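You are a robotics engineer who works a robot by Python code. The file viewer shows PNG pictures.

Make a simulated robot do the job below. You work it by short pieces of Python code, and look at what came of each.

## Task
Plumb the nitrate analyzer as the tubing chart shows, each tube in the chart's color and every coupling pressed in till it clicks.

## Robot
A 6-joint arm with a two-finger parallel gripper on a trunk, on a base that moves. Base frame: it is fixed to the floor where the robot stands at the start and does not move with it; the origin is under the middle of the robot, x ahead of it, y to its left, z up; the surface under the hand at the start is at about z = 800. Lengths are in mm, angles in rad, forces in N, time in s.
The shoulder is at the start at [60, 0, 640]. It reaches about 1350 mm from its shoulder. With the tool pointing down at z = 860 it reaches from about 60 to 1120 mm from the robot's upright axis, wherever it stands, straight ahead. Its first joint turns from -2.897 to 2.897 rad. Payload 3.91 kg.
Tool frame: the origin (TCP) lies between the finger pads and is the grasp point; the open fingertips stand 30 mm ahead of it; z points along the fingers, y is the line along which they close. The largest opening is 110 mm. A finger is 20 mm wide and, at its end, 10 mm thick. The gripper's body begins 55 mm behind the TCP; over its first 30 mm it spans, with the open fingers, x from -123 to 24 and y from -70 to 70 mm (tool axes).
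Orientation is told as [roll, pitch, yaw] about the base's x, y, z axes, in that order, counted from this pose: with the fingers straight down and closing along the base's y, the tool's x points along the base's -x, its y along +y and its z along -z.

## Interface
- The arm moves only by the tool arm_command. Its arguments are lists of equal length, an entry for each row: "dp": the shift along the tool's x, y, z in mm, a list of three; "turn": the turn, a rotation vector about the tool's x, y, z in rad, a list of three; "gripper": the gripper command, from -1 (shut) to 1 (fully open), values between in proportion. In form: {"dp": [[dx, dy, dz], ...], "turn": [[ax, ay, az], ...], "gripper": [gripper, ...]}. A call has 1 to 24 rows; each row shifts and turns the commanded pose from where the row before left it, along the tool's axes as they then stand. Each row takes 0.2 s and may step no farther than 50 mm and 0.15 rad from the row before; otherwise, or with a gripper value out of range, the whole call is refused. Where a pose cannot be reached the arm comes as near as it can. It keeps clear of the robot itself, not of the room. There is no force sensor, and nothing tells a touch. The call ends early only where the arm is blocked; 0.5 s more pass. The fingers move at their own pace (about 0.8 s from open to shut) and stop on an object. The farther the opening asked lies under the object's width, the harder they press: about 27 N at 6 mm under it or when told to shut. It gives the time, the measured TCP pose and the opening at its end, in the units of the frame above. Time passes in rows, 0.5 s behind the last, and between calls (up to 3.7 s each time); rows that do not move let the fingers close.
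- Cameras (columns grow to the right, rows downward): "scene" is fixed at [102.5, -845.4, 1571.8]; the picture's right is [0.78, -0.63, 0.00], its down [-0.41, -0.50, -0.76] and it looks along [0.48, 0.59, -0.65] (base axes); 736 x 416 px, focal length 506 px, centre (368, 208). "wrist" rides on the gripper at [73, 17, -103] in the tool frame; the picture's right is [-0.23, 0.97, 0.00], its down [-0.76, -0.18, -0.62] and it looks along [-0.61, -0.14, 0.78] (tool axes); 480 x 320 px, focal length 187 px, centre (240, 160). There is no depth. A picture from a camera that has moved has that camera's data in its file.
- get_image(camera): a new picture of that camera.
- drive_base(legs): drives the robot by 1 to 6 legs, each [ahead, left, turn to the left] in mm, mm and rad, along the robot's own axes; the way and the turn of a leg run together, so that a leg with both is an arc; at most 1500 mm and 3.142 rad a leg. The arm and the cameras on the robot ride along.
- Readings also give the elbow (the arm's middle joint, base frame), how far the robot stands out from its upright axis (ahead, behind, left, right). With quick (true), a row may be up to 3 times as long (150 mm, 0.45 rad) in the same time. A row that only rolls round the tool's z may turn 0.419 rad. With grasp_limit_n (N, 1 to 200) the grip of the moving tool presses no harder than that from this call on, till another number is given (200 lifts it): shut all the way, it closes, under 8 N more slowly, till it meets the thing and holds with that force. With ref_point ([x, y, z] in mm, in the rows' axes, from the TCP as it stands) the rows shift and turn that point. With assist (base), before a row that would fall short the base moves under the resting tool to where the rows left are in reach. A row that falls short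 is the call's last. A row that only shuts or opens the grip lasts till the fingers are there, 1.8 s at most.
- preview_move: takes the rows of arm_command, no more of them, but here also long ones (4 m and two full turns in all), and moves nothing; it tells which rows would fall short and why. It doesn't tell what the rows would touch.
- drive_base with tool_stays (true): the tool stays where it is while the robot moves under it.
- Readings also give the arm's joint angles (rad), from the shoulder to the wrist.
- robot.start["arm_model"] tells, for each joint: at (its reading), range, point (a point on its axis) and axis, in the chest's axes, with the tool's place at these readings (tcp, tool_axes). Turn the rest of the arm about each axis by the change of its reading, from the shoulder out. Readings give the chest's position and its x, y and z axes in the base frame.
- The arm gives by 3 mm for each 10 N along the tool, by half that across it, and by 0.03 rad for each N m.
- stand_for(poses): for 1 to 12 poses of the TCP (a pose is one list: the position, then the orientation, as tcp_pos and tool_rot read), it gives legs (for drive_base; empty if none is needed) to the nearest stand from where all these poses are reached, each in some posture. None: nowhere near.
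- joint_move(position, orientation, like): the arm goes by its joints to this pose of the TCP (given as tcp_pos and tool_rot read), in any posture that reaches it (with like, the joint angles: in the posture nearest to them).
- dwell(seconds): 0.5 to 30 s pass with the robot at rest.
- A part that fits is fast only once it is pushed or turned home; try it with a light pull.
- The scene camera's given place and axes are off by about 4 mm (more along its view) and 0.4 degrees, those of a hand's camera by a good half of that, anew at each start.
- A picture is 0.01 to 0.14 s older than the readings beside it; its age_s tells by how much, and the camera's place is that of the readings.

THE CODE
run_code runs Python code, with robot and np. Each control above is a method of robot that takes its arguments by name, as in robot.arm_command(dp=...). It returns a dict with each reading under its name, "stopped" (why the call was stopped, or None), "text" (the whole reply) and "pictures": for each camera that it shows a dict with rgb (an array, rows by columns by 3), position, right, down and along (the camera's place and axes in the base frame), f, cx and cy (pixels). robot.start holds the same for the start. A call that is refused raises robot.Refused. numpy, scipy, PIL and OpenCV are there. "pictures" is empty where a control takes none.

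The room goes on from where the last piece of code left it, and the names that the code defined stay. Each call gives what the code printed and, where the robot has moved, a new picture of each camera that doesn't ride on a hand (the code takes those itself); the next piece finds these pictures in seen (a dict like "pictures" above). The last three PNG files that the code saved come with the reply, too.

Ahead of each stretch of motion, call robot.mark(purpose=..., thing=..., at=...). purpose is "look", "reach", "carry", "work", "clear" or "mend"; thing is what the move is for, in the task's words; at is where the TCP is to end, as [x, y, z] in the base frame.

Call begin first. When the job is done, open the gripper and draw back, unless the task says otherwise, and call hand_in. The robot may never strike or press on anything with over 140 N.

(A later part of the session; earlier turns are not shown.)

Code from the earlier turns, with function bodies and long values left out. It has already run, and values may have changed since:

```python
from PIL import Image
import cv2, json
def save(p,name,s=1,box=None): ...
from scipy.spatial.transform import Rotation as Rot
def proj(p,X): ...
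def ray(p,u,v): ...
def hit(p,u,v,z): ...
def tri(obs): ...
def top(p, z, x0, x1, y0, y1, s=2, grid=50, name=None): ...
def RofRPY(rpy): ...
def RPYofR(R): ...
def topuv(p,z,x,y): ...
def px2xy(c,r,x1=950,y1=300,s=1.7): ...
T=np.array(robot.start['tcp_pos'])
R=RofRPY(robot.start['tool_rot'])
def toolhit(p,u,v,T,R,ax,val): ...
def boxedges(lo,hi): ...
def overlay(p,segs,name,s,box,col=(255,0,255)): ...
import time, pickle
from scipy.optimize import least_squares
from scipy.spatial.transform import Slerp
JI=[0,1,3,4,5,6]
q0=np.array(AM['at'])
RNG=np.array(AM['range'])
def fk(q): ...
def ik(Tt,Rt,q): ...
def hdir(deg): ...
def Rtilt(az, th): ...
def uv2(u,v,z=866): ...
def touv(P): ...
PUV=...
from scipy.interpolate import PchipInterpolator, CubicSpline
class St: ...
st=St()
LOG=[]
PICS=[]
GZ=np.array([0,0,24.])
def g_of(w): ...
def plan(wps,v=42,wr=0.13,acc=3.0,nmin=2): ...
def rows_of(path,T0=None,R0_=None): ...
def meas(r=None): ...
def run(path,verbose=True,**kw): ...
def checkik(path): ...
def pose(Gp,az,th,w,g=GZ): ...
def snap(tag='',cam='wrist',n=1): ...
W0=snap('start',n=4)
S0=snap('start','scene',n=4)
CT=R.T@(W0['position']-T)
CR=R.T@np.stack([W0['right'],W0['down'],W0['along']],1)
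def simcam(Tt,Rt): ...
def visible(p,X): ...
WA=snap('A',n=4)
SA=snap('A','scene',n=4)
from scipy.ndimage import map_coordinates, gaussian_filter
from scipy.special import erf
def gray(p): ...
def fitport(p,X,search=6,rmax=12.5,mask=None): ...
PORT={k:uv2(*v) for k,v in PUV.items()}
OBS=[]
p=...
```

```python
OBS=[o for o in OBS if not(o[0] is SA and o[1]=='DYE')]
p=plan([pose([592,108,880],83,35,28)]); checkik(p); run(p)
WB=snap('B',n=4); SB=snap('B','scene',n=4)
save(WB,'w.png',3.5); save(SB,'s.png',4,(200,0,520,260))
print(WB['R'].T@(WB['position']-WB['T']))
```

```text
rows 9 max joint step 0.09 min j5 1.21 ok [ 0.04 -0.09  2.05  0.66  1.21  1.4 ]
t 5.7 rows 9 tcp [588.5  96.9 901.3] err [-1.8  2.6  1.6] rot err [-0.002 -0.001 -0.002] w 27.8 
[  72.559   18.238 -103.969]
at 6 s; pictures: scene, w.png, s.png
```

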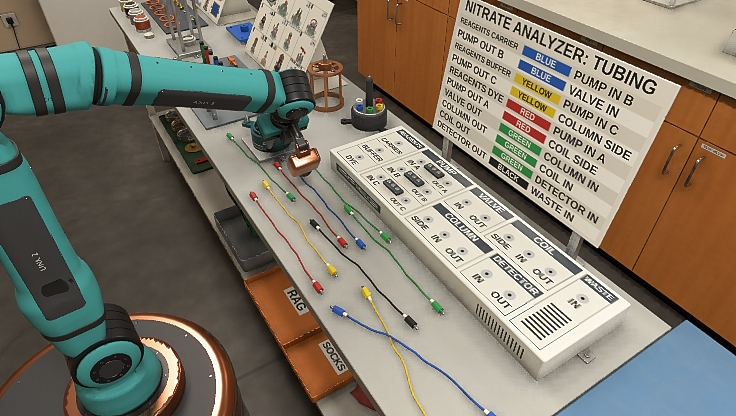

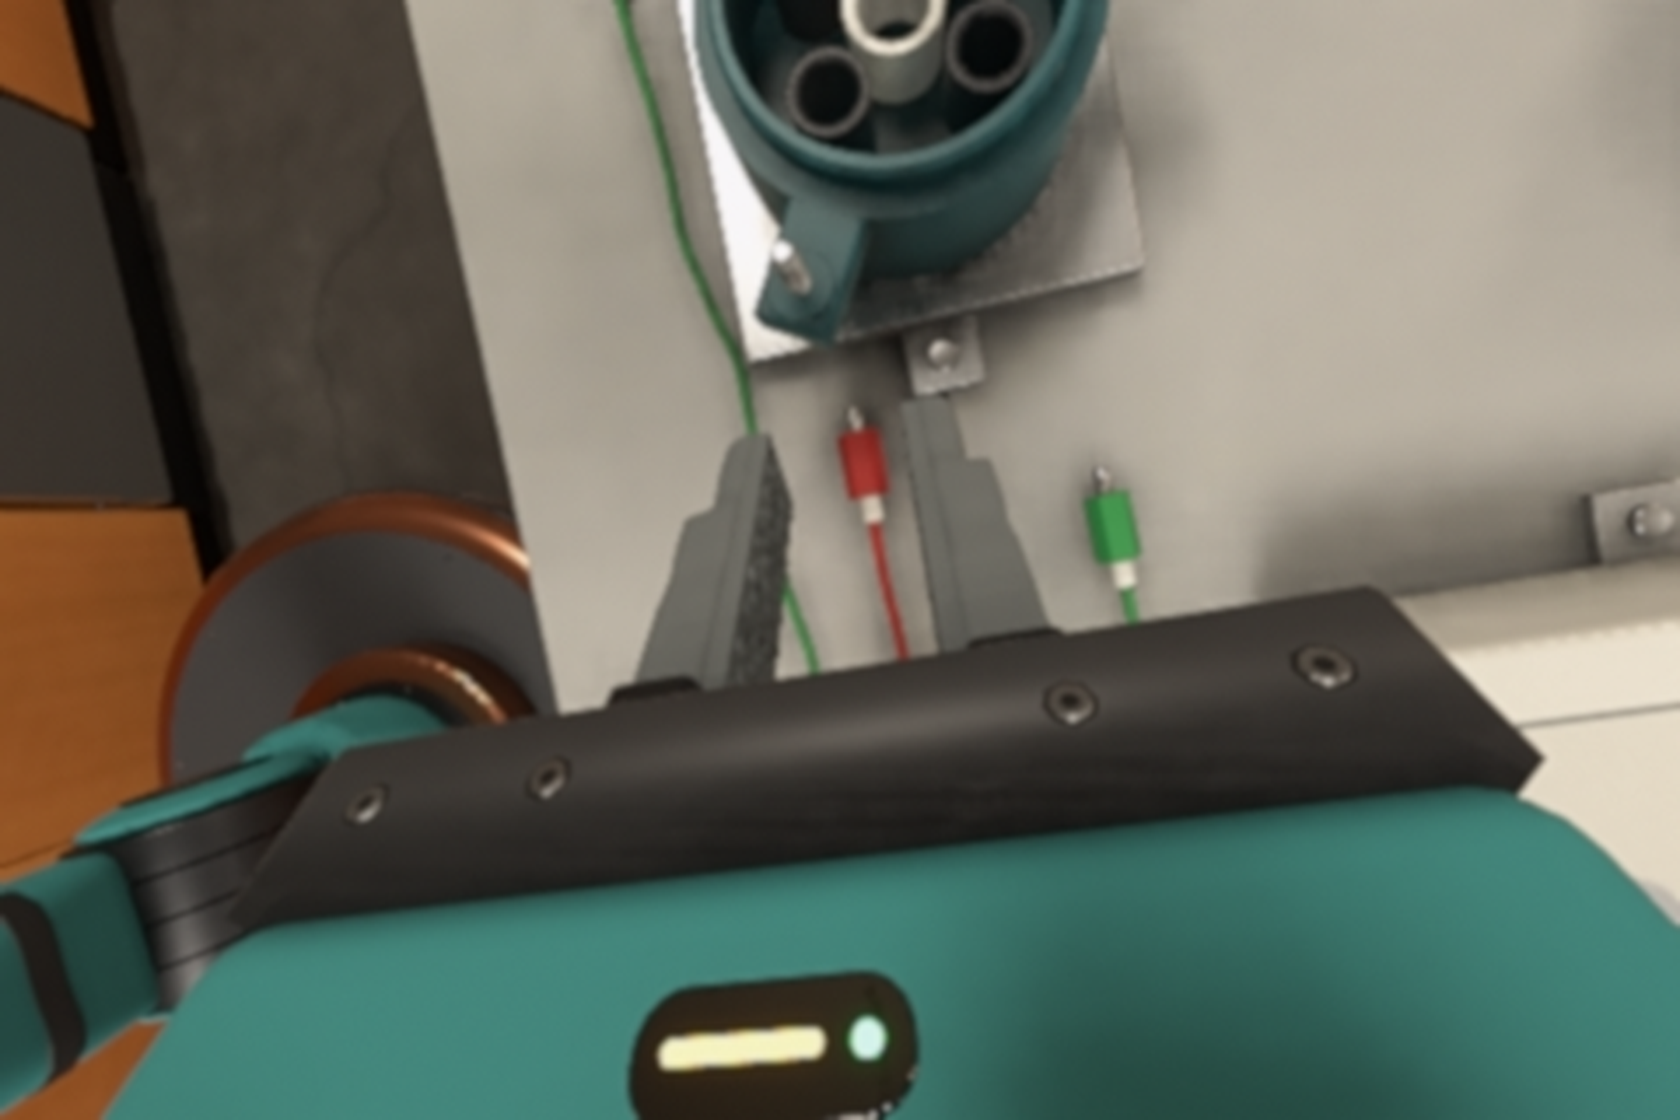

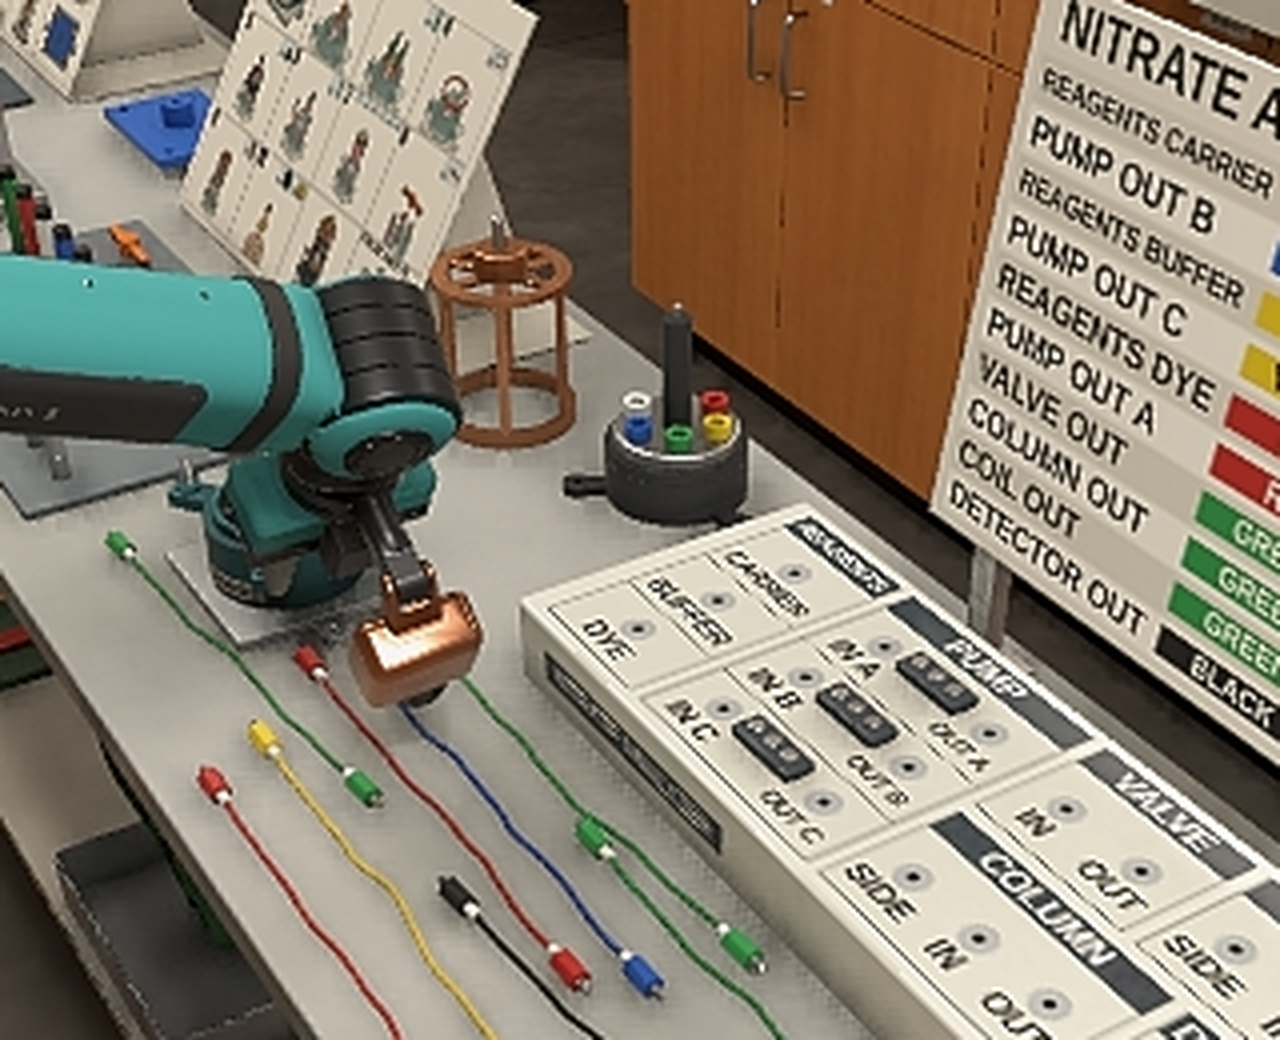

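```python
DIM=dict(R=7.5,L=22.,rc=4.,Lc=8.,rp=2.3,Lp=9.,rt=2.)
def frame_of(a,roll=0.,ref=np.array([0,0,1.])):
    a=a/np.linalg.norm(a); e1=np.cross(ref,a); e1/=np.linalg.norm(e1); e2=np.cross(a,e1)
    return a,e1*np.cos(roll)+e2*np.sin(roll),-e1*np.sin(roll)+e2*np.cos(roll)
def prism(C,fr,s0,s1,r0,n,ids,cam,r1=None):
    a,e1,e2=fr; r1=r0 if r1 is None else r1; an=np.arange(n)*2*np.pi/n
    ring=np.outer(np.cos(an),e1)+np.outer(np.sin(an),e2); A=C+a*s0+ring*r0; B=C+a*s1+ring*r1; out=[]
    for i in range(n):
        j=(i+1)%n; nn=ring[i]+ring[j]; nn=nn/np.linalg.norm(nn)+a*(r0-r1)/abs(s1-s0)
        if nn@(cam-A[i])>0: out.append((np.array([A[i],A[j],B[j],B[i]]),ids[i%len(ids)]))
    if -a@(cam-A[0])>0: out.append((A,ids[-1] if n!=6 else 7))
    if a@(cam-B[0])>0: out.append((B,ids[-1] if n!=6 else 7))
    return out
def plugpolys(C,fr,cam,D):
    # C: centre of the hex body, fr[0]: toward the pin
    h=D['L']/2
    parts=[(-h-D['Lc']-7,prism(C,fr,-h-D['Lc']-14,-h-D['Lc'],D['rt'],10,[10],cam)),(-h-4,prism(C,fr,-h-D['Lc'],-h,D['rc'],14,[8],cam)),
           (0,prism(C,fr,-h,h,D['R'],6,[1,2,3,4,5,6],cam)),(h+4,prism(C,fr,h,h+D['Lp']-1.5,D['rp'],10,[9],cam)+prism(C,fr,h+D['Lp']-1.5,h+D['Lp'],D['rp'],10,[9],cam,D['rp']*.5))]
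    sc=(cam-C)@fr[0]
    order=sorted(range(4),key=lambda i:-abs(parts[i][0]-np.clip(sc,-40,30)) if i!=2 or abs(sc)>h else 0)
    if sc>h: order=[0,1,2,3] if sc>h+0 else order
    elif sc<-h: order=[3,2,1,0] if sc<-h-D['Lc'] else [3,0,2,1]
    else: order=[0,1,3,2]
    return [q for i in order for q in parts[i][1]]
def render(p,polys,box,k=5):
    im=np.zeros(((box[3]-box[1])*k,(box[2]-box[0])*k),np.uint8)
    for P,i in polys:
        q=((proj(p,P)-box[:2])*k-.5)*16
        cv2.fillConvexPoly(im,np.round(q).astype(np.int32),int(i),cv2.LINE_8,4)
    return im
def fingerpolys(p,w=None,grow=0.):
    Tt,Rt=p['T'],p['R']; w=p['w'] if w is None else w; out=[]
    for sg in (-1,1):
        for (y0,y1,z0,z1) in ((0,10,8,30),(0,15,-55,8)):
            c=np.array([[x,sg*(w/2+y),z] for x in (-10-grow,10+grow) for y in (y0-grow,y1+grow) for z in (z0,z1+grow)])
            out.append(proj(p,Tt+c@Rt.T))
    return out
def selfmask(p,grow=1.5):
    m=np.zeros(p['rgb'].shape[:2],np.uint8)
    if p['cam']!='wrist': return m>0
    for q in fingerpolys(p,grow=grow): cv2.fillConvexPoly(m,cv2.convexHull(np.round((q-.5)*16).astype(np.int32)),1,cv2.LINE_8,4)
    cv2.fillPoly(m,[np.array([[0,320],[62,262],[97,211],[172,197],[176,191],[278,178],[304,176],[394,164],[445,216],[480,300],[480,320]])],1)
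    return m>0
def fitplug(p,x0,build,free,steps,sig=0.85,pad=5,prior=None,D=DIM,show=False,mask=None,iters=8):
    """x0: dict of params, build(params)->(C,frame,D). Gauss-Newton on a flat-colour rendering."""
    x=dict(x0); cam=p['position']; img=p['rgb'].astype(float); k=5
    C,fr,D_=build(x); ends=proj(p,np.array([C+fr[0]*s+fr[1]*a+fr[2]*b for s in (-26,22) for a in (-9,9) for b in (-9,9)]))
    box=np.r_[np.maximum(np.floor(ends.min(0))-pad,0),np.minimum(np.ceil(ends.max(0))+pad,img.shape[1::-1])].astype(int)
    sub=img[box[1]:box[3],box[0]:box[2]]; h,w=sub.shape[:2]
    sm=(selfmask(p) if mask is None else mask)[box[1]:box[3],box[0]:box[2]]
    def layers(x):
        C,fr,D_=build(x); im=render(p,plugpolys(C,fr,cam,D_),box,k)
        L=[cv2.resize(cv2.GaussianBlur((im==i).astype(np.float32),(0,0),sig*k),(w,h),interpolation=cv2.INTER_AREA) for i in range(1,11)]
        return np.stack(L,-1)
    YY,XX=np.mgrid[:h,:w]
    for it in range(iters):
        L=layers(x); core=L[...,:9].sum(-1)>0.3
        m=(cv2.dilate(core.astype(np.uint8),cv2.getStructuringElement(cv2.MORPH_ELLIPSE,(2*pad-1,)*2))>0)&~sm
        def basis(L):
            al=L.sum(-1); bg=1-al; sh=cv2.GaussianBlur(al,(0,0),pad*1.0)
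            return np.concatenate([L,np.stack([bg,bg*sh,bg*(XX/w-.5),bg*(YY/h-.5)],-1)],-1)[m]
        B=basis(L); Y=sub[m]
        lam=np.zeros((8,B.shape[1]))
        for i in range(7): lam[i,:7]=-1/7.; lam[i,i]+=1
        lam*=0.6
        wt=np.ones(len(Y))
        for _ in range(2):
            Bw=B*wt[:,None]; co=np.linalg.solve(Bw.T@Bw+lam.T@lam+1e-4*np.eye(B.shape[1]),Bw.T@(Y*wt[:,None])); r=Y-B@co
            wt=1/np.sqrt(np.sqrt(1+(r**2).mean(1)/12**2))
        J=[]
        for f,s_ in zip(free,steps):
            xa=dict(x); xb=dict(x); xa[f]+=s_; xb[f]-=s_
            d=((basis(layers(xa))-basis(layers(xb)))@co/(2*s_))*wt[:,None]
            d=d-Bw@np.linalg.solve(Bw.T@Bw+lam.T@lam+1e-4*np.eye(B.shape[1]),Bw.T@d)
            J.append(d.ravel())
        J=np.array(J).T; rw=(r*wt[:,None]).ravel(); H=J.T@J; g=J.T@rw; s2=(rw**2).mean()*12
        if prior:
            for i,f in enumerate(free):
                if f in prior: H[i,i]+=s2/prior[f][1]**2; g[i]+=s2/prior[f][1]**2*(prior[f][0]-x[f])
        dx=np.linalg.solve(H+np.diag(np.diag(H))*0.01+1e-6*np.eye(len(free)),g); dx=dx/max(1,np.abs(dx/np.array(steps)).max()/5)
        for f,d in zip(free,dx): x[f]+=d
        if np.abs(dx/np.array(steps)).max()<0.05: break
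    x['rms']=float(np.sqrt((r**2).mean())); x['sd']=np.sqrt(np.diag(np.linalg.inv(H+1e-9*np.eye(len(free))))*s2)
    if show:
        mod=sub.copy(); mod[m]=B@co; x['img']=cv2.resize(np.clip(np.concatenate([sub,mod],1),0,255).astype(np.uint8),None,fx=8,fy=8,interpolation=cv2.INTER_CUBIC)
    return x
def b_table(x):
    D=dict(DIM); D.update({k:x[k] for k in DIM if k in x})
    el=np.radians(x.get('el',0)); a=hdir(x['az'])*np.cos(el)+np.array([0,0,np.sin(el)])
    return np.array([x['x'],x['y'],x['z']]),frame_of(a,np.radians(x.get('roll',0))),D
def fmt(x): return {k:(round(float(v),2) if np.isscalar(v) else v.round(2).tolist()) for k,v in x.items() if k!='img'}
def sheet(ims,name,W=1800):
    rows=[[]]
    for im in ims:
        if sum(i.shape[1] for i in rows[-1])+im.shape[1]>W and rows[-1]: rows.append([])
        rows[-1].append(im)
    H=sum(max(i.shape[0] for i in r) for r in rows); out=np.zeros((H,max(sum(i.shape[1] for i in r) for r in rows),3),np.uint8); y=0
    for r in rows:
        x=0
        for i in r: out[y:y+i.shape[0],x:x+i.shape[1]]=i; x+=i.shape[1]
        y+=max(i.shape[0] for i in r)
    Image.fromarray(out).save(name)
ims=[]; t0=time.time()
for p,(u,v),az in ((WB,(864/3.5,463/3.5),83),(WB,(1113/3.5,527/3.5),83),(WA,(880/3.5,68/3.5),-92)):
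    X=hit(p,u,v,814); x=dict(x=X[0],y=X[1],z=814.,az=az,**DIM)
    x=fitplug(p,x,b_table,['x','y','az'],[.3,.3,1.])
    x=fitplug(p,x,b_table,['x','y','az','R','L','rc','Lc','rp','Lp'],[.3,.3,1.,.3,.4,.3,.4,.3,.5],show=True); print(fmt(x)); ims.append(x['img'])
sheet(ims,'f.png'); print(time.time()-t0)
```

```text
{'x': 591.72, 'y': 114.94, 'z': 814.0, 'az': 83.19, 'R': 6.45, 'L': 20.74, 'rc': 2.9, 'Lc': 8.55, 'rp': 1.17, 'Lp': 8.19, 'rt': 2.0, 'rms': 5.44, 'sd': [0.05, 0.09, 0.2, 0.15, 0.18, 0.1, 0.17, 0.25, 0.31]}
{'x': 660.9, 'y': 72.88, 'z': 814.0, 'az': 83.84, 'R': 8.04, 'L': 22.02, 'rc': 2.69, 'Lc': 8.85, 'rp': 1.04, 'Lp': 11.04, 'rt': 2.0, 'rms': 7.03, 'sd': [0.07, 0.12, 0.29, 0.09, 0.26, 0.1, 0.16, 0.62, 2.53]}
{'x': 550.12, 'y': -14.31, 'z': 814.0, 'az': -91.03, 'R': 6.63, 'L': 21.42, 'rc': 2.39, 'Lc': 8.68, 'rp': 3.78, 'Lp': 8.68, 'rt': 2.0, 'rms': 4.38, 'sd': [0.05, 0.11, 0.23, 0.09, 0.2, 0.17, 0.18, 0.23, 0.29]}
9.415213346481323
at 6 s; pictures: f.png
```

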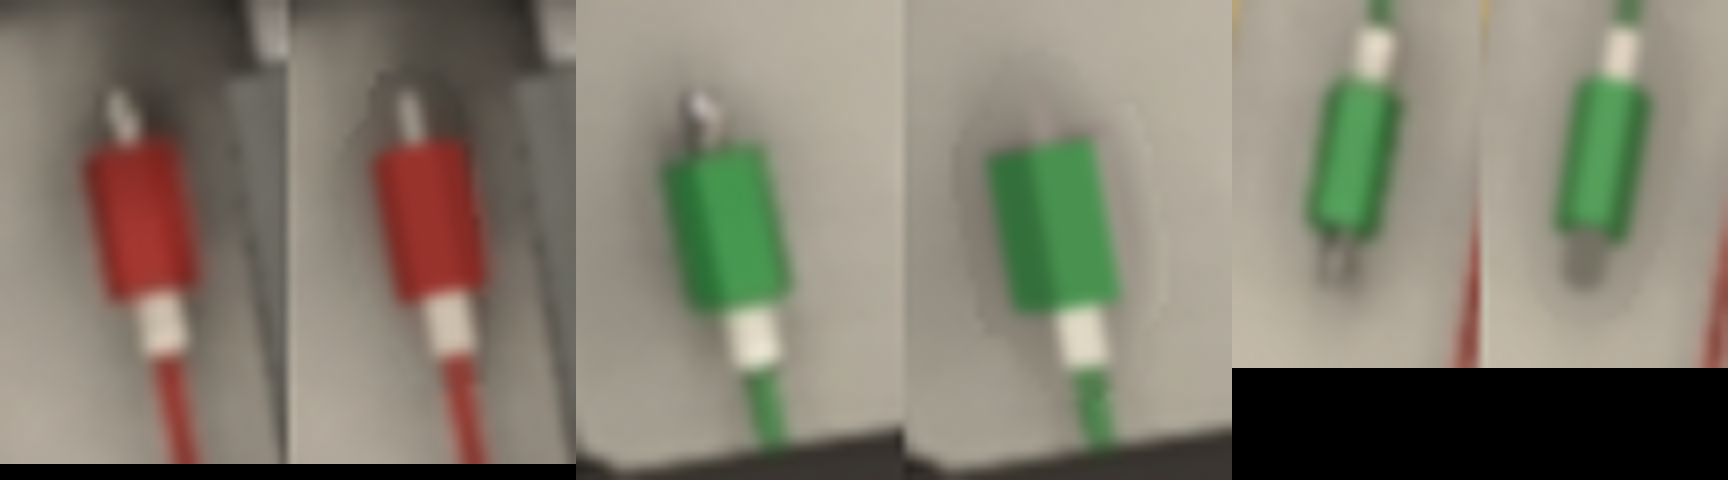

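```python
DIM=dict(R=6.5,ch=1.5,L=21.5,rc=3.,Lc=8.5,rp=2.3,Lp=9.,rt=1.7)
def body(C,fr,h,Rr,ch,cam):
    a,e1,e2=fr; b=Rr-abs(ch)
    ring=np.array([(Rr,-b),(Rr,b),(b,Rr),(-b,Rr),(-Rr,b),(-Rr,-b),(-b,-Rr),(b,-Rr)])@np.array([e1,e2]); A=C-a*h+ring; B=C+a*h+ring; out=[]
    for i in range(8):
        j=(i+1)%8
        if (ring[i]+ring[j])@(cam-A[i])>0: out.append((np.array([A[i],A[j],B[j],B[i]]),1+i%4+ (0 if i<4 else 0) if i not in(4,5) else i+1))
    if -a@(cam-A[0])>0: out.append((A,7))
    if a@(cam-B[0])>0: out.append((B,7))
    return out
def plugpolys(C,fr,cam,D):
    h=D['L']/2
    parts=[prism(C,fr,-h-D['Lc']-14,-h-D['Lc'],D['rt'],10,[10],cam),prism(C,fr,-h-D['Lc'],-h,D['rc'],14,[8],cam),body(C,fr,h,D['R'],D['ch'],cam),
           prism(C,fr,h,h+D['Lp']-1.5,D['rp'],10,[9],cam)+prism(C,fr,h+D['Lp']-1.5,h+D['Lp'],D['rp'],10,[9],cam,D['rp']*.5)]
    sc=(cam-C)@fr[0]
    order=[0,1,2,3] if sc>h else ([3,2,1,0] if sc<-h else [0,1,3,2])
    return [q for i in order for q in parts[i]]
fitplug.__defaults__=(0.85,5,None,DIM,False,None,8)
ims=[]
for p,(u,v),az in ((WB,(864/3.5,463/3.5),83),(WB,(1113/3.5,527/3.5),83),(WA,(880/3.5,68/3.5),-92)):
    X=hit(p,u,v,814); x=dict(x=X[0],y=X[1],z=814.,az=az,**DIM)
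    x=fitplug(p,x,b_table,['x','y','az'],[.3,.3,1.])
    x=fitplug(p,x,b_table,['x','y','az','R','L','ch','Lc'],[.3,.3,1.,.3,.4,.3,.4],show=True); print(fmt(x)); ims.append(x['img'])
LOOSE={'R1r':(549,-212,-95),'B1r':(576,-240,-95),'Kl':(535,-122,85),'G1l':(625,-130,75),'G3r':(550,-14,-91),'R2r':(437,-277,-98),'Y1r':(485,-262,-97),'Y2l':(502,-350,77),'Kr':(523,-455,-92),'G1r':(585,-463,-97),'G2r':(632,-255,-95),'R1l':(592,115,83),'G2l':(661,73,83)}
PL={}
for k,(x_,y_,az) in LOOSE.items():
    for nm,p in (('W0',W0),('WA',WA),('WB',WB),('S0',S0)):
        X=np.array([x_,y_,814.]); c=proj(p,X)
        if p['cam']=='wrist' and (not visible(p,X) or c[1]<12 or selfmask(p)[int(c[1]),int(c[0])]): continue
        x=fitplug(p,dict(x=x_,y=y_,z=814.,az=az),b_table,['x','y','az'],[.4,.4,1.5],sig=0.85 if p['cam']=='wrist' else 0.4,pad=4,show=True,iters=12)
        print(k,nm,fmt(x)); PL.setdefault(k,[]).append((p,*proj(p,[x['x'],x['y'],814.])))
    if len(PL[k])>1: print('   all',tri(PL[k])[0], 'wrist only',tri(PL[k][:-1])[0] if len(PL[k])>2 else '')
sheet(ims,'f.png')
```

```text
{'x': 591.7, 'y': 114.78, 'z': 814.0, 'az': 83.24, 'R': 6.01, 'ch': 2.68, 'L': 20.46, 'rc': 3.0, 'Lc': 8.69, 'rp': 2.3, 'Lp': 9.0, 'rt': 1.7, 'rms': 6.12, 'sd': [0.07, 0.1, 0.27, 0.21, 0.19, 0.58, 0.18]}
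{'x': 660.77, 'y': 72.79, 'z': 814.0, 'az': 84.16, 'R': 6.59, 'ch': 2.02, 'L': 21.81, 'rc': 3.0, 'Lc': 8.79, 'rp': 2.3, 'Lp': 9.0, 'rt': 1.7, 'rms': 6.83, 'sd': [0.09, 0.11, 0.3, 0.14, 0.21, 0.25, 0.15]}
{'x': 550.12, 'y': -14.44, 'z': 814.0, 'az': -91.16, 'R': 5.98, 'ch': 2.26, 'L': 21.32, 'rc': 3.0, 'Lc': 8.69, 'rp': 2.3, 'Lp': 9.0, 'rt': 1.7, 'rms': 4.96, 'sd': [0.06, 0.1, 0.26, 0.15, 0.2, 0.34, 0.18]}
R1r W0 {'x': 550.72, 'y': -213.8, 'z': 814.0, 'az': -96.39, 'rms': 6.99, 'sd': [0.17, 0.11, 0.54]}
R1r WA {'x': 553.71, 'y': -210.0, 'z': 814.0, 'az': -96.57, 'rms': 8.68, 'sd': [0.16, 0.23, 0.68]}
R1r S0 {'x': 549.95, 'y': -209.89, 'z': 814.0, 'az': -94.35, 'rms': 19.42, 'sd': [0.28, 0.34, 1.04]}
   all [ 551.928 -210.704  811.81 ] wrist only [ 552.837 -211.72   808.002]
B1r W0 {'x': 577.91, 'y': -241.48, 'z': 814.0, 'az': -94.76, 'rms': 5.57, 'sd': [0.18, 0.11, 0.55]}
B1r WA {'x': 576.74, 'y': -234.34, 'z': 814.0, 'az': -91.81, 'rms': 16.13, 'sd': [0.38, 0.58, 2.1]}
B1r S0 {'x': 577.46, 'y': -238.21, 'z': 814.0, 'az': -94.57, 'rms': 18.93, 'sd': [0.29, 0.27, 1.05]}
   all [ 578.227 -237.588  810.806] wrist only [ 578.623 -238.428  806.396]
Kl W0 {'x': 537.27, 'y': -128.71, 'z': 814.0, 'az': 86.43, 'rms': 12.31, 'sd': [0.14, 0.13, 0.49]}
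Kl WA {'x': 539.76, 'y': -126.05, 'z': 814.0, 'az': 87.85, 'rms': 8.46, 'sd': [0.17, 0.1, 0.5]}
Kl S0 {'x': 536.51, 'y': -124.2, 'z': 814.0, 'az': 84.97, 'rms': 22.27, 'sd': [0.33, 0.34, 0.99]}
   all [ 538.056 -125.672  812.507] wrist only [ 538.79  -126.129  809.538]
G1l W0 {'x': 628.47, 'y': -129.01, 'z': 814.0, 'az': 75.05, 'rms': 12.36, 'sd': [0.29, 0.46, 0.77]}
G1l WA {'x': 627.19, 'y': -133.67, 'z': 814.0, 'az': 84.4, 'rms': 9.93, 'sd': [0.33, 0.29, 1.1]}
G1l S0 {'x': 626.36, 'y': -132.35, 'z': 814.0, 'az': 80.3, 'rms': 20.87, 'sd': [0.5, 0.52, 1.9]}
   all [ 626.285 -132.734  816.511] wrist only [ 625.819 -132.963  819.985]
G3r WA {'x': 550.14, 'y': -14.57, 'z': 814.0, 'az': -91.08, 'rms': 6.27, 'sd': [0.09, 0.08, 0.34]}
G3r S0 {'x': 549.1, 'y': -15.2, 'z': 814.0, 'az': -88.32, 'rms': 23.74, 'sd': [0.42, 0.84, 2.35]}
   all [549.862 -14.15  812.98 ] wrist only 
R2r WA {'x': 436.68, 'y': -275.29, 'z': 814.0, 'az': -102.23, 'rms': 17.01, 'sd': [0.46, 0.62, 1.74]}
R2r S0 {'x': 437.88, 'y': -279.54, 'z': 814.0, 'az': -94.57, 'rms': 23.19, 'sd': [0.23, 0.27, 0.73]}
   all [ 437.334 -277.104  812.217] wrist only 
Y1r W0 {'x': 486.53, 'y': -263.93, 'z': 814.0, 'az': -97.12, 'rms': 7.61, 'sd': [0.11, 0.12, 0.4]}
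Y1r S0 {'x': 484.85, 'y': -261.35, 'z': 814.0, 'az': -98.81, 'rms': 18.73, 'sd': [0.3, 0.33, 1.13]}
   all [ 485.28  -263.306  815.348] wrist only 
Y2l W0 {'x': 503.08, 'y': -351.93, 'z': 814.0, 'az': 77.83, 'rms': 7.4, 'sd': [0.11, 0.11, 0.44]}
Y2l S0 {'x': 501.76, 'y': -350.93, 'z': 814.0, 'az': 77.73, 'rms': 15.59, 'sd': [0.21, 0.26, 0.8]}
   all [ 502.281 -351.497  814.488] wrist only 
Kr W0 {'x': 524.21, 'y': -452.94, 'z': 814.0, 'az': -91.44, 'rms': 8.94, 'sd': [0.18, 0.15, 0.53]}
Kr S0 {'x': 521.43, 'y': -453.84, 'z': 814.0, 'az': -91.05, 'rms': 28.62, 'sd': [0.21, 0.2, 0.63]}
   all [ 523.549 -453.039  812.167] wrist only 
G1r W0 {'x': 585.86, 'y': -459.6, 'z': 814.0, 'az': -96.62, 'rms': 6.54, 'sd': [0.22, 0.2, 0.82]}
G1r S0 {'x': 583.14, 'y': -460.59, 'z': 814.0, 'az': -99.5, 'rms': 19.96, 'sd': [0.26, 0.19, 0.94]}
   all [ 585.367 -459.727  812.373] wrist only 
G2r W0 {'x': 629.95, 'y': -259.32, 'z': 814.0, 'az': -88.38, 'rms': 4.96, 'sd': [0.33, 0.42, 1.53]}
G2r S0 {'x': 632.44, 'y': -255.46, 'z': 814.0, 'az': -92.99, 'rms': 17.93, 'sd': [0.3, 0.27, 0.98]}
   all [ 626.519 -261.335  821.71 ] wrist only 
R1l WB {'x': 591.75, 'y': 114.98, 'z': 814.0, 'az': 83.32, 'rms': 7.26, 'sd': [0.09, 0.08, 0.32]}
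R1l S0 {'x': 590.59, 'y': 119.57, 'z': 814.0, 'az': 79.1, 'rms': 18.77, 'sd': [0.41, 0.54, 1.2]}
   all [590.449 115.661 816.312] wrist only 
G2l WB {'x': 660.62, 'y': 72.55, 'z': 814.0, 'az': 84.62, 'rms': 7.3, 'sd': [0.08, 0.07, 0.31]}
G2l S0 {'x': 659.82, 'y': 74.05, 'z': 814.0, 'az': 81.77, 'rms': 17.97, 'sd': [0.35, 0.47, 1.15]}
   all [659.744  72.891 815.066] wrist only
at 6 s; pictures: f.png
```

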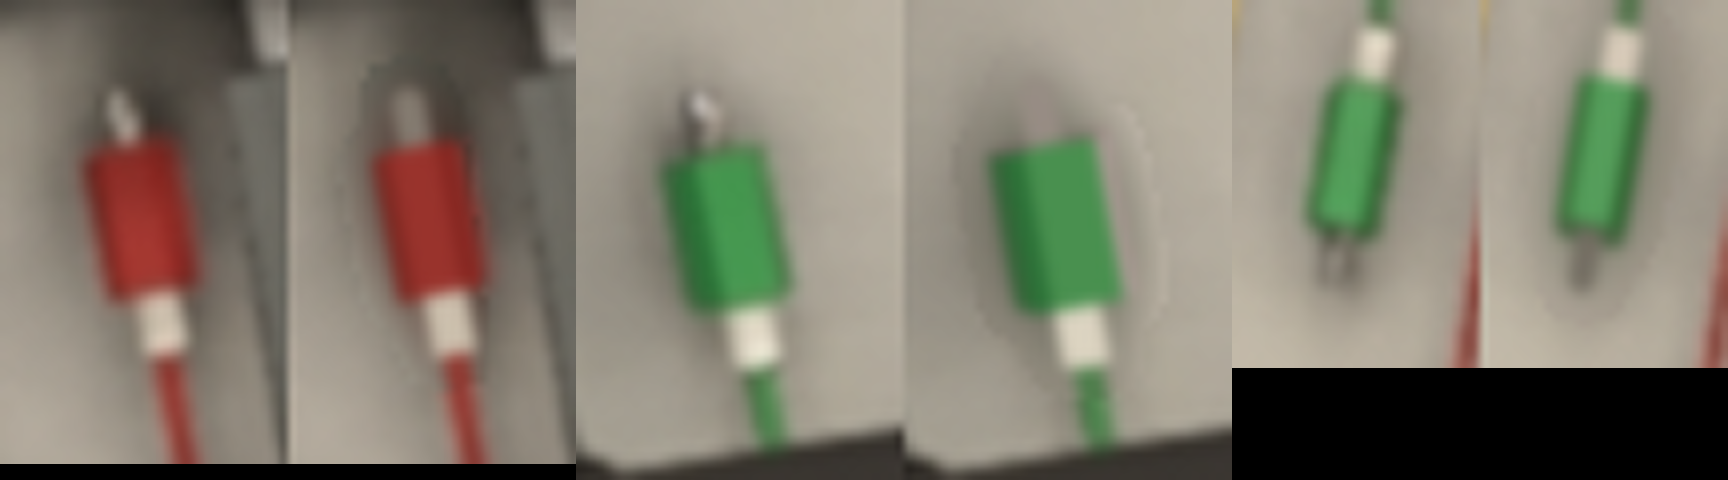

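```python
for k in ('CARRIER','BUFFER','DYE'):
    f=fitport(SB,PORT[k]); print(k,f[0],f[1],f[3]); OBS.append((SB,k,f[0],1.))
for k in ('R1r','Kl','G3r','Y1r','Y2l','Kr','G1r','R1l','G2l','B1r'):
    for p,u,v in PL[k]:
        if k=='B1r' and p is WA: continue
        OBS.append((p,'#'+k,np.array([u,v]),0.5 if p['cam']=='wrist' else 0.35))
CT=np.mean([c['R'].T@(c['position']-c['T']) for c in (W0,WA,WB)]+[np.array([73,17,-103.])]*3,0)
CAL=dict(dc=np.zeros(3),dr=np.zeros(3),sc=np.zeros(3),sr=np.zeros(3),ztop=862.5,zpl=809.)
PTS={k:v[:2].copy() for k,v in PORT.items()}; PTS.update({'#'+k:np.array(v[:2],float) for k,v in LOOSE.items()})
def Tmean(p): return 0.5*(p['T']+p['position']-p['R']@CT)
def camof(p,cal=None,d=None):
    cal=cal or CAL; q=dict(p)
    if p['cam']=='scene':
        M=Rot.from_rotvec(cal['sr']).as_matrix()@np.stack([S0['right'],S0['down'],S0['along']],1); q['position']=S0['position']+cal['sc']
    else:
        d=p.get('d',np.zeros(6)) if d is None else d
        Tt=Tmean(p)+d[:3]; Rt=Rot.from_rotvec(d[3:]).as_matrix()@p['R']
        M=Rt@Rot.from_rotvec(cal['dr']).as_matrix()@CR; q['position']=Tt+Rt@(CT+cal['dc']); q['T'],q['R']=Tt,Rt
    q['right'],q['down'],q['along']=M.T; return q
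DIST=[('INA','OUTA',100),('INB','OUTB',100),('INC','OUTC',100),('VIN','VOUT',60),('CSIDE','CIN',55),('CIN','COUT',55),('KSIDE','KIN',55),('KIN','KOUT',55),('DIN','DOUT',60),('CSIDE','DOUT',240),('VIN','WIN',315)]
EXTRA=[]
def BA(verbose=True,usedist=True):
    pics=[]
    for o in OBS:
        if o[0]['cam']=='wrist' and not any(o[0] is p for p in pics): pics.append(o[0])
    names=sorted({o[1] for o in OBS}); ni={k:i for i,k in enumerate(names)}
    groups=[]
    for p in pics+[None]:
        oo=[o for o in OBS if (o[0] is p if p is not None else o[0]['cam']=='scene')]
        groups.append((p or S0,np.array([ni[o[1]] for o in oo]),np.array([o[2] for o in oo]),np.array([o[3] for o in oo])))
    isp=np.array([k[0]=='#' for k in names])
    x0=np.r_[CAL['dc'],CAL['dr'],CAL['sc'],CAL['sr'],CAL['ztop'],CAL['zpl'],np.ravel([PTS[k] for k in names]),np.ravel([p.get('d',np.zeros(6)) for p in pics])]
    n0=14+2*len(names)
    def un(x): 
        cal=dict(dc=x[:3],dr=x[3:6],sc=x[6:9],sr=x[9:12],ztop=x[12],zpl=x[13])
        return cal,np.c_[x[14:n0].reshape(-1,2),np.where(isp,x[13],x[12])],x[n0:].reshape(-1,6)
    def res(x):
        cal,X,d=un(x); r=[]
        for i,(p,ii,uv,w) in enumerate(groups):
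            e=((proj(camof(p,cal,d[i] if i<len(pics) else None),X[ii])-uv)*w[:,None]/0.12).ravel()
            r.append(e/np.sqrt(np.sqrt(1+(e/2.5)**2)))
        r+= [cal['dc']/1.8,cal['dr']/0.003,cal['sc']/4,cal['sr']/0.005,(d/np.array([.5,.5,.5,.002,.002,.002])).ravel()]
        if usedist: r.append([(np.linalg.norm(X[ni[a]]-X[ni[b]])-L)/0.1 for a,b,L in DIST if a in ni and b in ni])
        for f in EXTRA: r.append(f(cal))
        return np.concatenate(r)
    sc=np.r_[[1]*3,[.003]*3,[1]*3,[.003]*3,1,1,[1]*(2*len(names)),[1,1,1,.003,.003,.003]*len(pics)]
    s=least_squares(lambda z:res(x0+z*sc),np.zeros(len(x0)),method='lm',diff_step=None); x=x0+s.x*sc
    cov=np.linalg.inv(s.jac.T@s.jac); sd=np.sqrt(np.diag(cov))*sc
    cal,X,d=un(x); CAL.update(cal)
    for k,P in zip(names,X):
        PTS[k]=P[:2].copy()
        if k in PORT: PORT[k]=P.copy()
    for p,dd in zip(pics,d): p['d']=dd
    if verbose:
        print({k:np.round(v,4) for k,v in CAL.items()},'sd',sd[:14].round(4),'cost',round(2*s.cost),len(s.fun)-len(x0))
        for i,(p,ii,uv,w) in enumerate(groups):
            e=proj(camof(p),X[ii])-uv
            if verbose>1 or i>=len(groups)-4: print(p['tag'],p['cam'],len(ii),'rms',np.sqrt((e**2).mean()).round(2),(p['d']*[1,1,1,1e3,1e3,1e3]).round(1) if 'd' in p else '')
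BA()
print({k:v.round(1).tolist() for k,v in PTS.items()})
```

```text
CARRIER [398.632 143.353] 10.285502865802204 [844.467 -56.434   3.051  12.499   0.079]
BUFFER [379.476 150.123] 8.831338665884081 [787.234 -49.168   3.096  12.611   0.083]
DYE [359.541 157.223] 9.243688056391646 [729.691 -42.068   3.097  12.351   0.081]
{'dc': array([ 0.738, -0.313,  0.403]), 'dr': array([ 0.001, -0.001,  0.001]), 'sc': array([ 1.4  , -2.307, -0.833]), 'sr': array([-0.004, -0.001,  0.002]), 'ztop': np.float64(862.5141), 'zpl': np.float64(808.262)} sd [0.926 0.938 1.558 0.002 0.002 0.002 2.059 1.72  2.248 0.001 0.002 0.002 1.678 1.687] cost 26 55
start wrist 13 rms 0.08 [-0.1 -0.1  0.4 -0.3 -0.5 -0.1]
A wrist 8 rms 0.08 [-0.   0.  -0.4 -0.1  0.1 -0.3]
B wrist 2 rms 0.02 [ 0.1  0.1  0.   0.1 -0.1 -0.1]
start scene 30 rms 0.21 
{'CARRIER': [844.9, -58.9], 'BUFFER': [787.5, -52.1], 'DYE': [729.9, -45.3], 'INA': [834.2, -153.0], 'INB': [776.4, -146.2], 'INC': [718.8, -139.3], 'OUTA': [821.8, -252.2], 'OUTB': [764.2, -245.5], 'OUTC': [706.5, -238.6], 'VIN': [806.0, -326.0], 'VOUT': [798.9, -385.5], 'CSIDE': [701.8, -313.4], 'CIN': [695.2, -368.1], 'COUT': [688.7, -422.7], 'KSIDE': [790.6, -455.0], 'KIN': [784.0, -509.6], 'KOUT': [777.4, -564.2], 'DIN': [680.3, -492.1], 'DOUT': [673.2, -551.7], 'WIN': [768.5, -638.7], '#R1r': [552.4, -211.9], '#B1r': [580.0, -240.3], '#Kl': [538.5, -126.0], '#G1l': [625.0, -130.0], '#G3r': [549.0, -13.2], '#R2r': [437.0, -277.0], '#Y1r': [487.1, -263.1], '#Y2l': [503.9, -352.7], '#Kr': [525.1, -455.6], '#G1r': [587.7, -462.3], '#G2r': [632.0, -255.0], '#R1l': [590.7, 116.8], '#G2l': [661.3, 73.0]}
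at 6 s; pictures: none, as the robot has not moved
```

```python
P1=np.array([-10,0,30.]); P2=np.array([10,0,30.])
OFF=np.array([-1.9,2.0,0.5]); ZT=802.
def pickpose(C,az,th,h,w,back=7.5,zs=None):
    Pw=np.array([C[0],C[1],(ZT if zs is None else zs)+h])-back*hdir(az)
    return pose(Pw-OFF,az,th,w,P1)
C=np.r_[PTS['#R1l'],808.3]
p=plan([pickpose(C,83.3,35,16,21)],v=25); checkik(p); run(p)
WC=snap('C',n=4); c=camof(WC)
x=fitplug(c,dict(x=C[0],y=C[1],z=808.3,az=83.3),b_table,['x','y','az'],[.3,.3,1.],show=True); print(fmt(x))
save(WC,'w.png',8,(170,70,330,200)); sheet([x['img']],'f.png')
print(Tmean(WC)-st.T, c['T']+c['R']@P1)
S=snap('C','scene',n=4); save(S,'s.png',7,(230,80,400,220))
```

```text
rows 5 max joint step 0.03 min j5 1.13 ok [ 0.04 -0.06  2.12  0.69  1.13  1.33]
t 7.1 rows 5 tcp [588.6 100.5 849.6] err [-2.1  2.1  1.8] rot err [ 0.     0.002 -0.004] w 20.6 
{'x': 590.8, 'y': 115.99, 'z': 808.3, 'az': 83.5, 'rms': 8.45, 'sd': [0.07, 0.07, 0.26]}
[-2.875  1.621  2.388] [588.8   108.937 819.889]
at 7 s; pictures: scene, w.png, f.png, s.png
```

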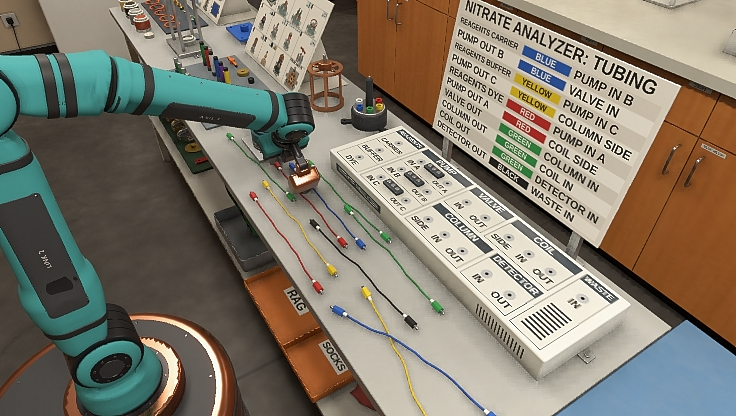

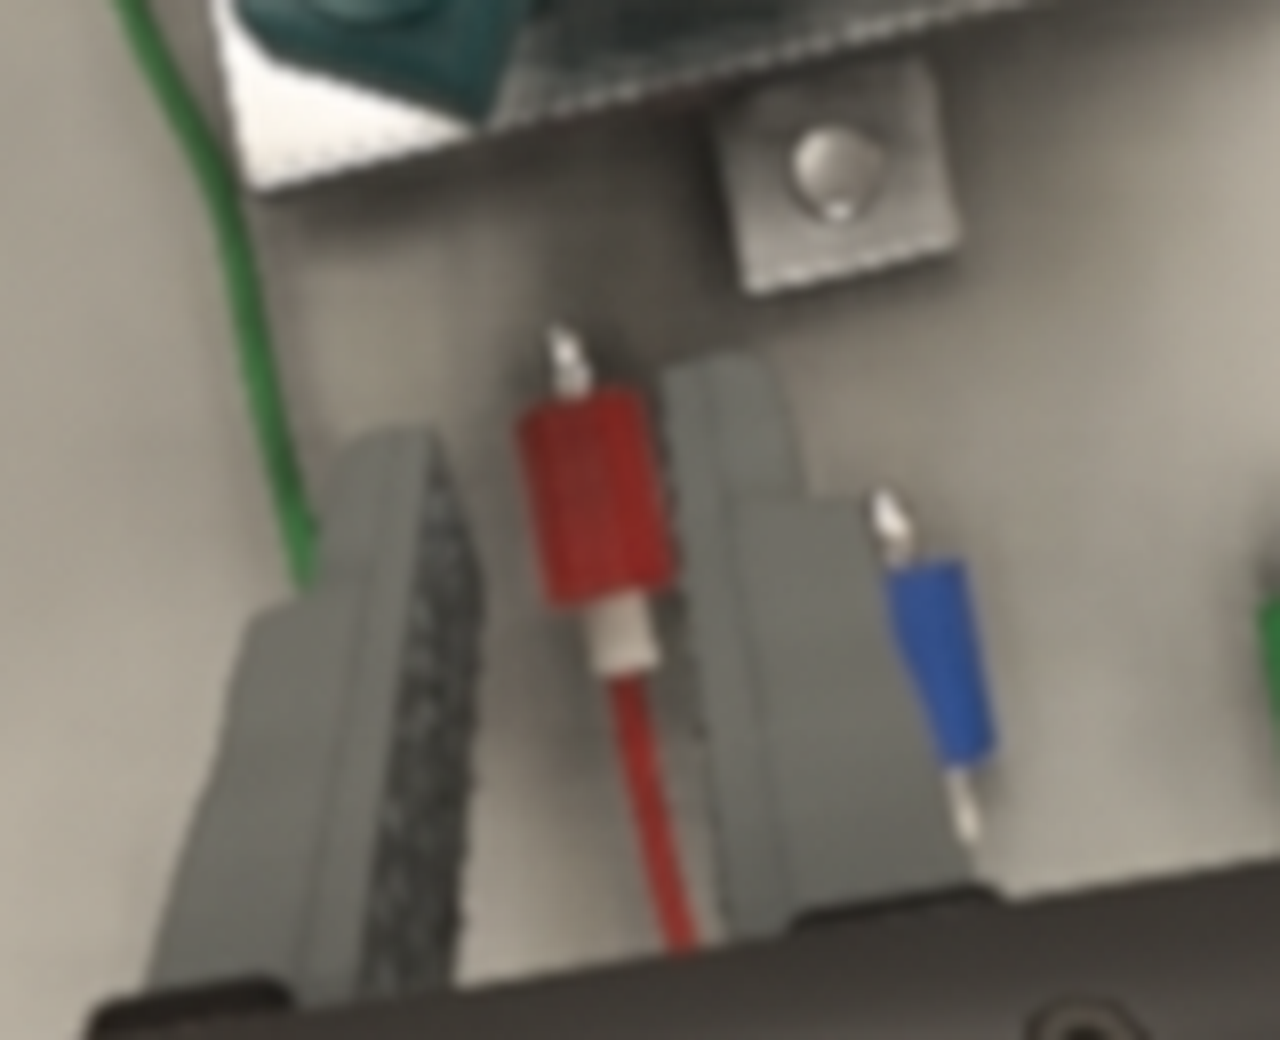

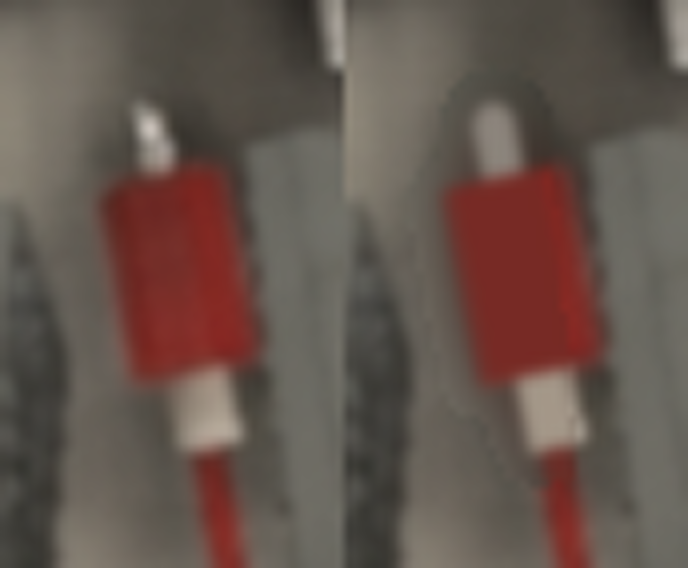

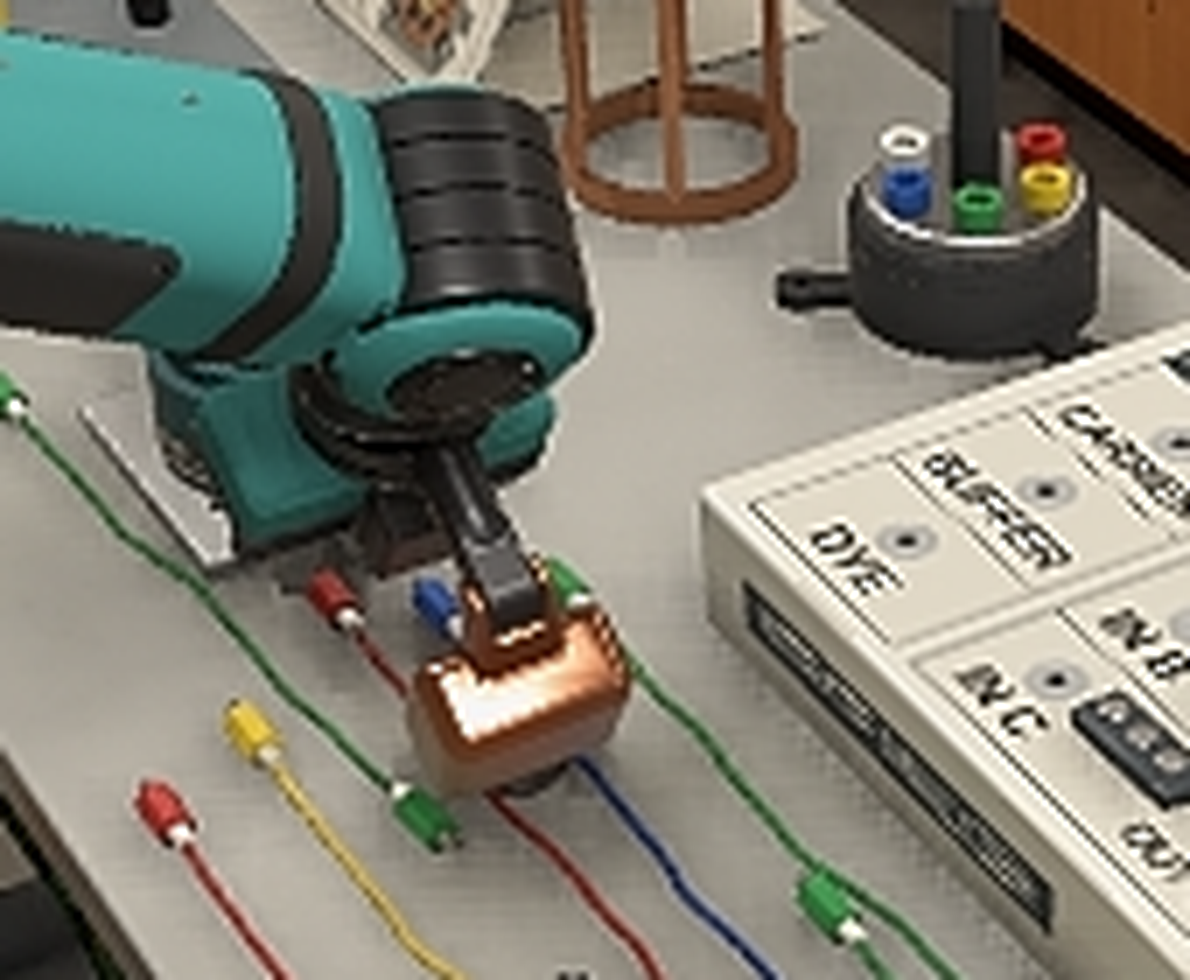

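```python
SC=S
def toolcam(p):
    # scene camera expressed in tool frame
    c=camof(p); w=[q for q in PICS if q['cam']=='wrist' and q['tag']==p['tag']][0]; cw=camof(w); Tt,Rt=cw['T'],cw['R']
    q=dict(c); q['position']=Rt.T@(c['position']-Tt)
    for k in('right','down','along'): q[k]=Rt.T@c[k]
    return q
def camcube(s=14,l0=-1,l1=29):
    E=boxedges((-s,-s,-l1),(s,s,-l0)); return [(CT+CR@a,CT+CR@b) for a,b in E]
Efing=lambda w: boxedges((-10,w/2,-55),(10,w/2+10,30))+boxedges((-10,-w/2-10,-55),(10,-w/2,30))
ims=[]
for p in (S0,SA,SB,SC):
    c=toolcam(p); ctr=proj(c,[-20,0,-70]); box=(int(ctr[0]-62),int(ctr[1]-55),int(ctr[0]+62),int(ctr[1]+62))
    E=Efing(p['w'])+boxedges((-118,-30,-112),(-80,30,-62))+camcube()+boxedges((-22,-55,-85),(22,55,-58))
    ims.append(overlay(c,E,None,7,box))
sheet(ims,'g.png',1800)
```

```text
at 7 s; pictures: g.png
```

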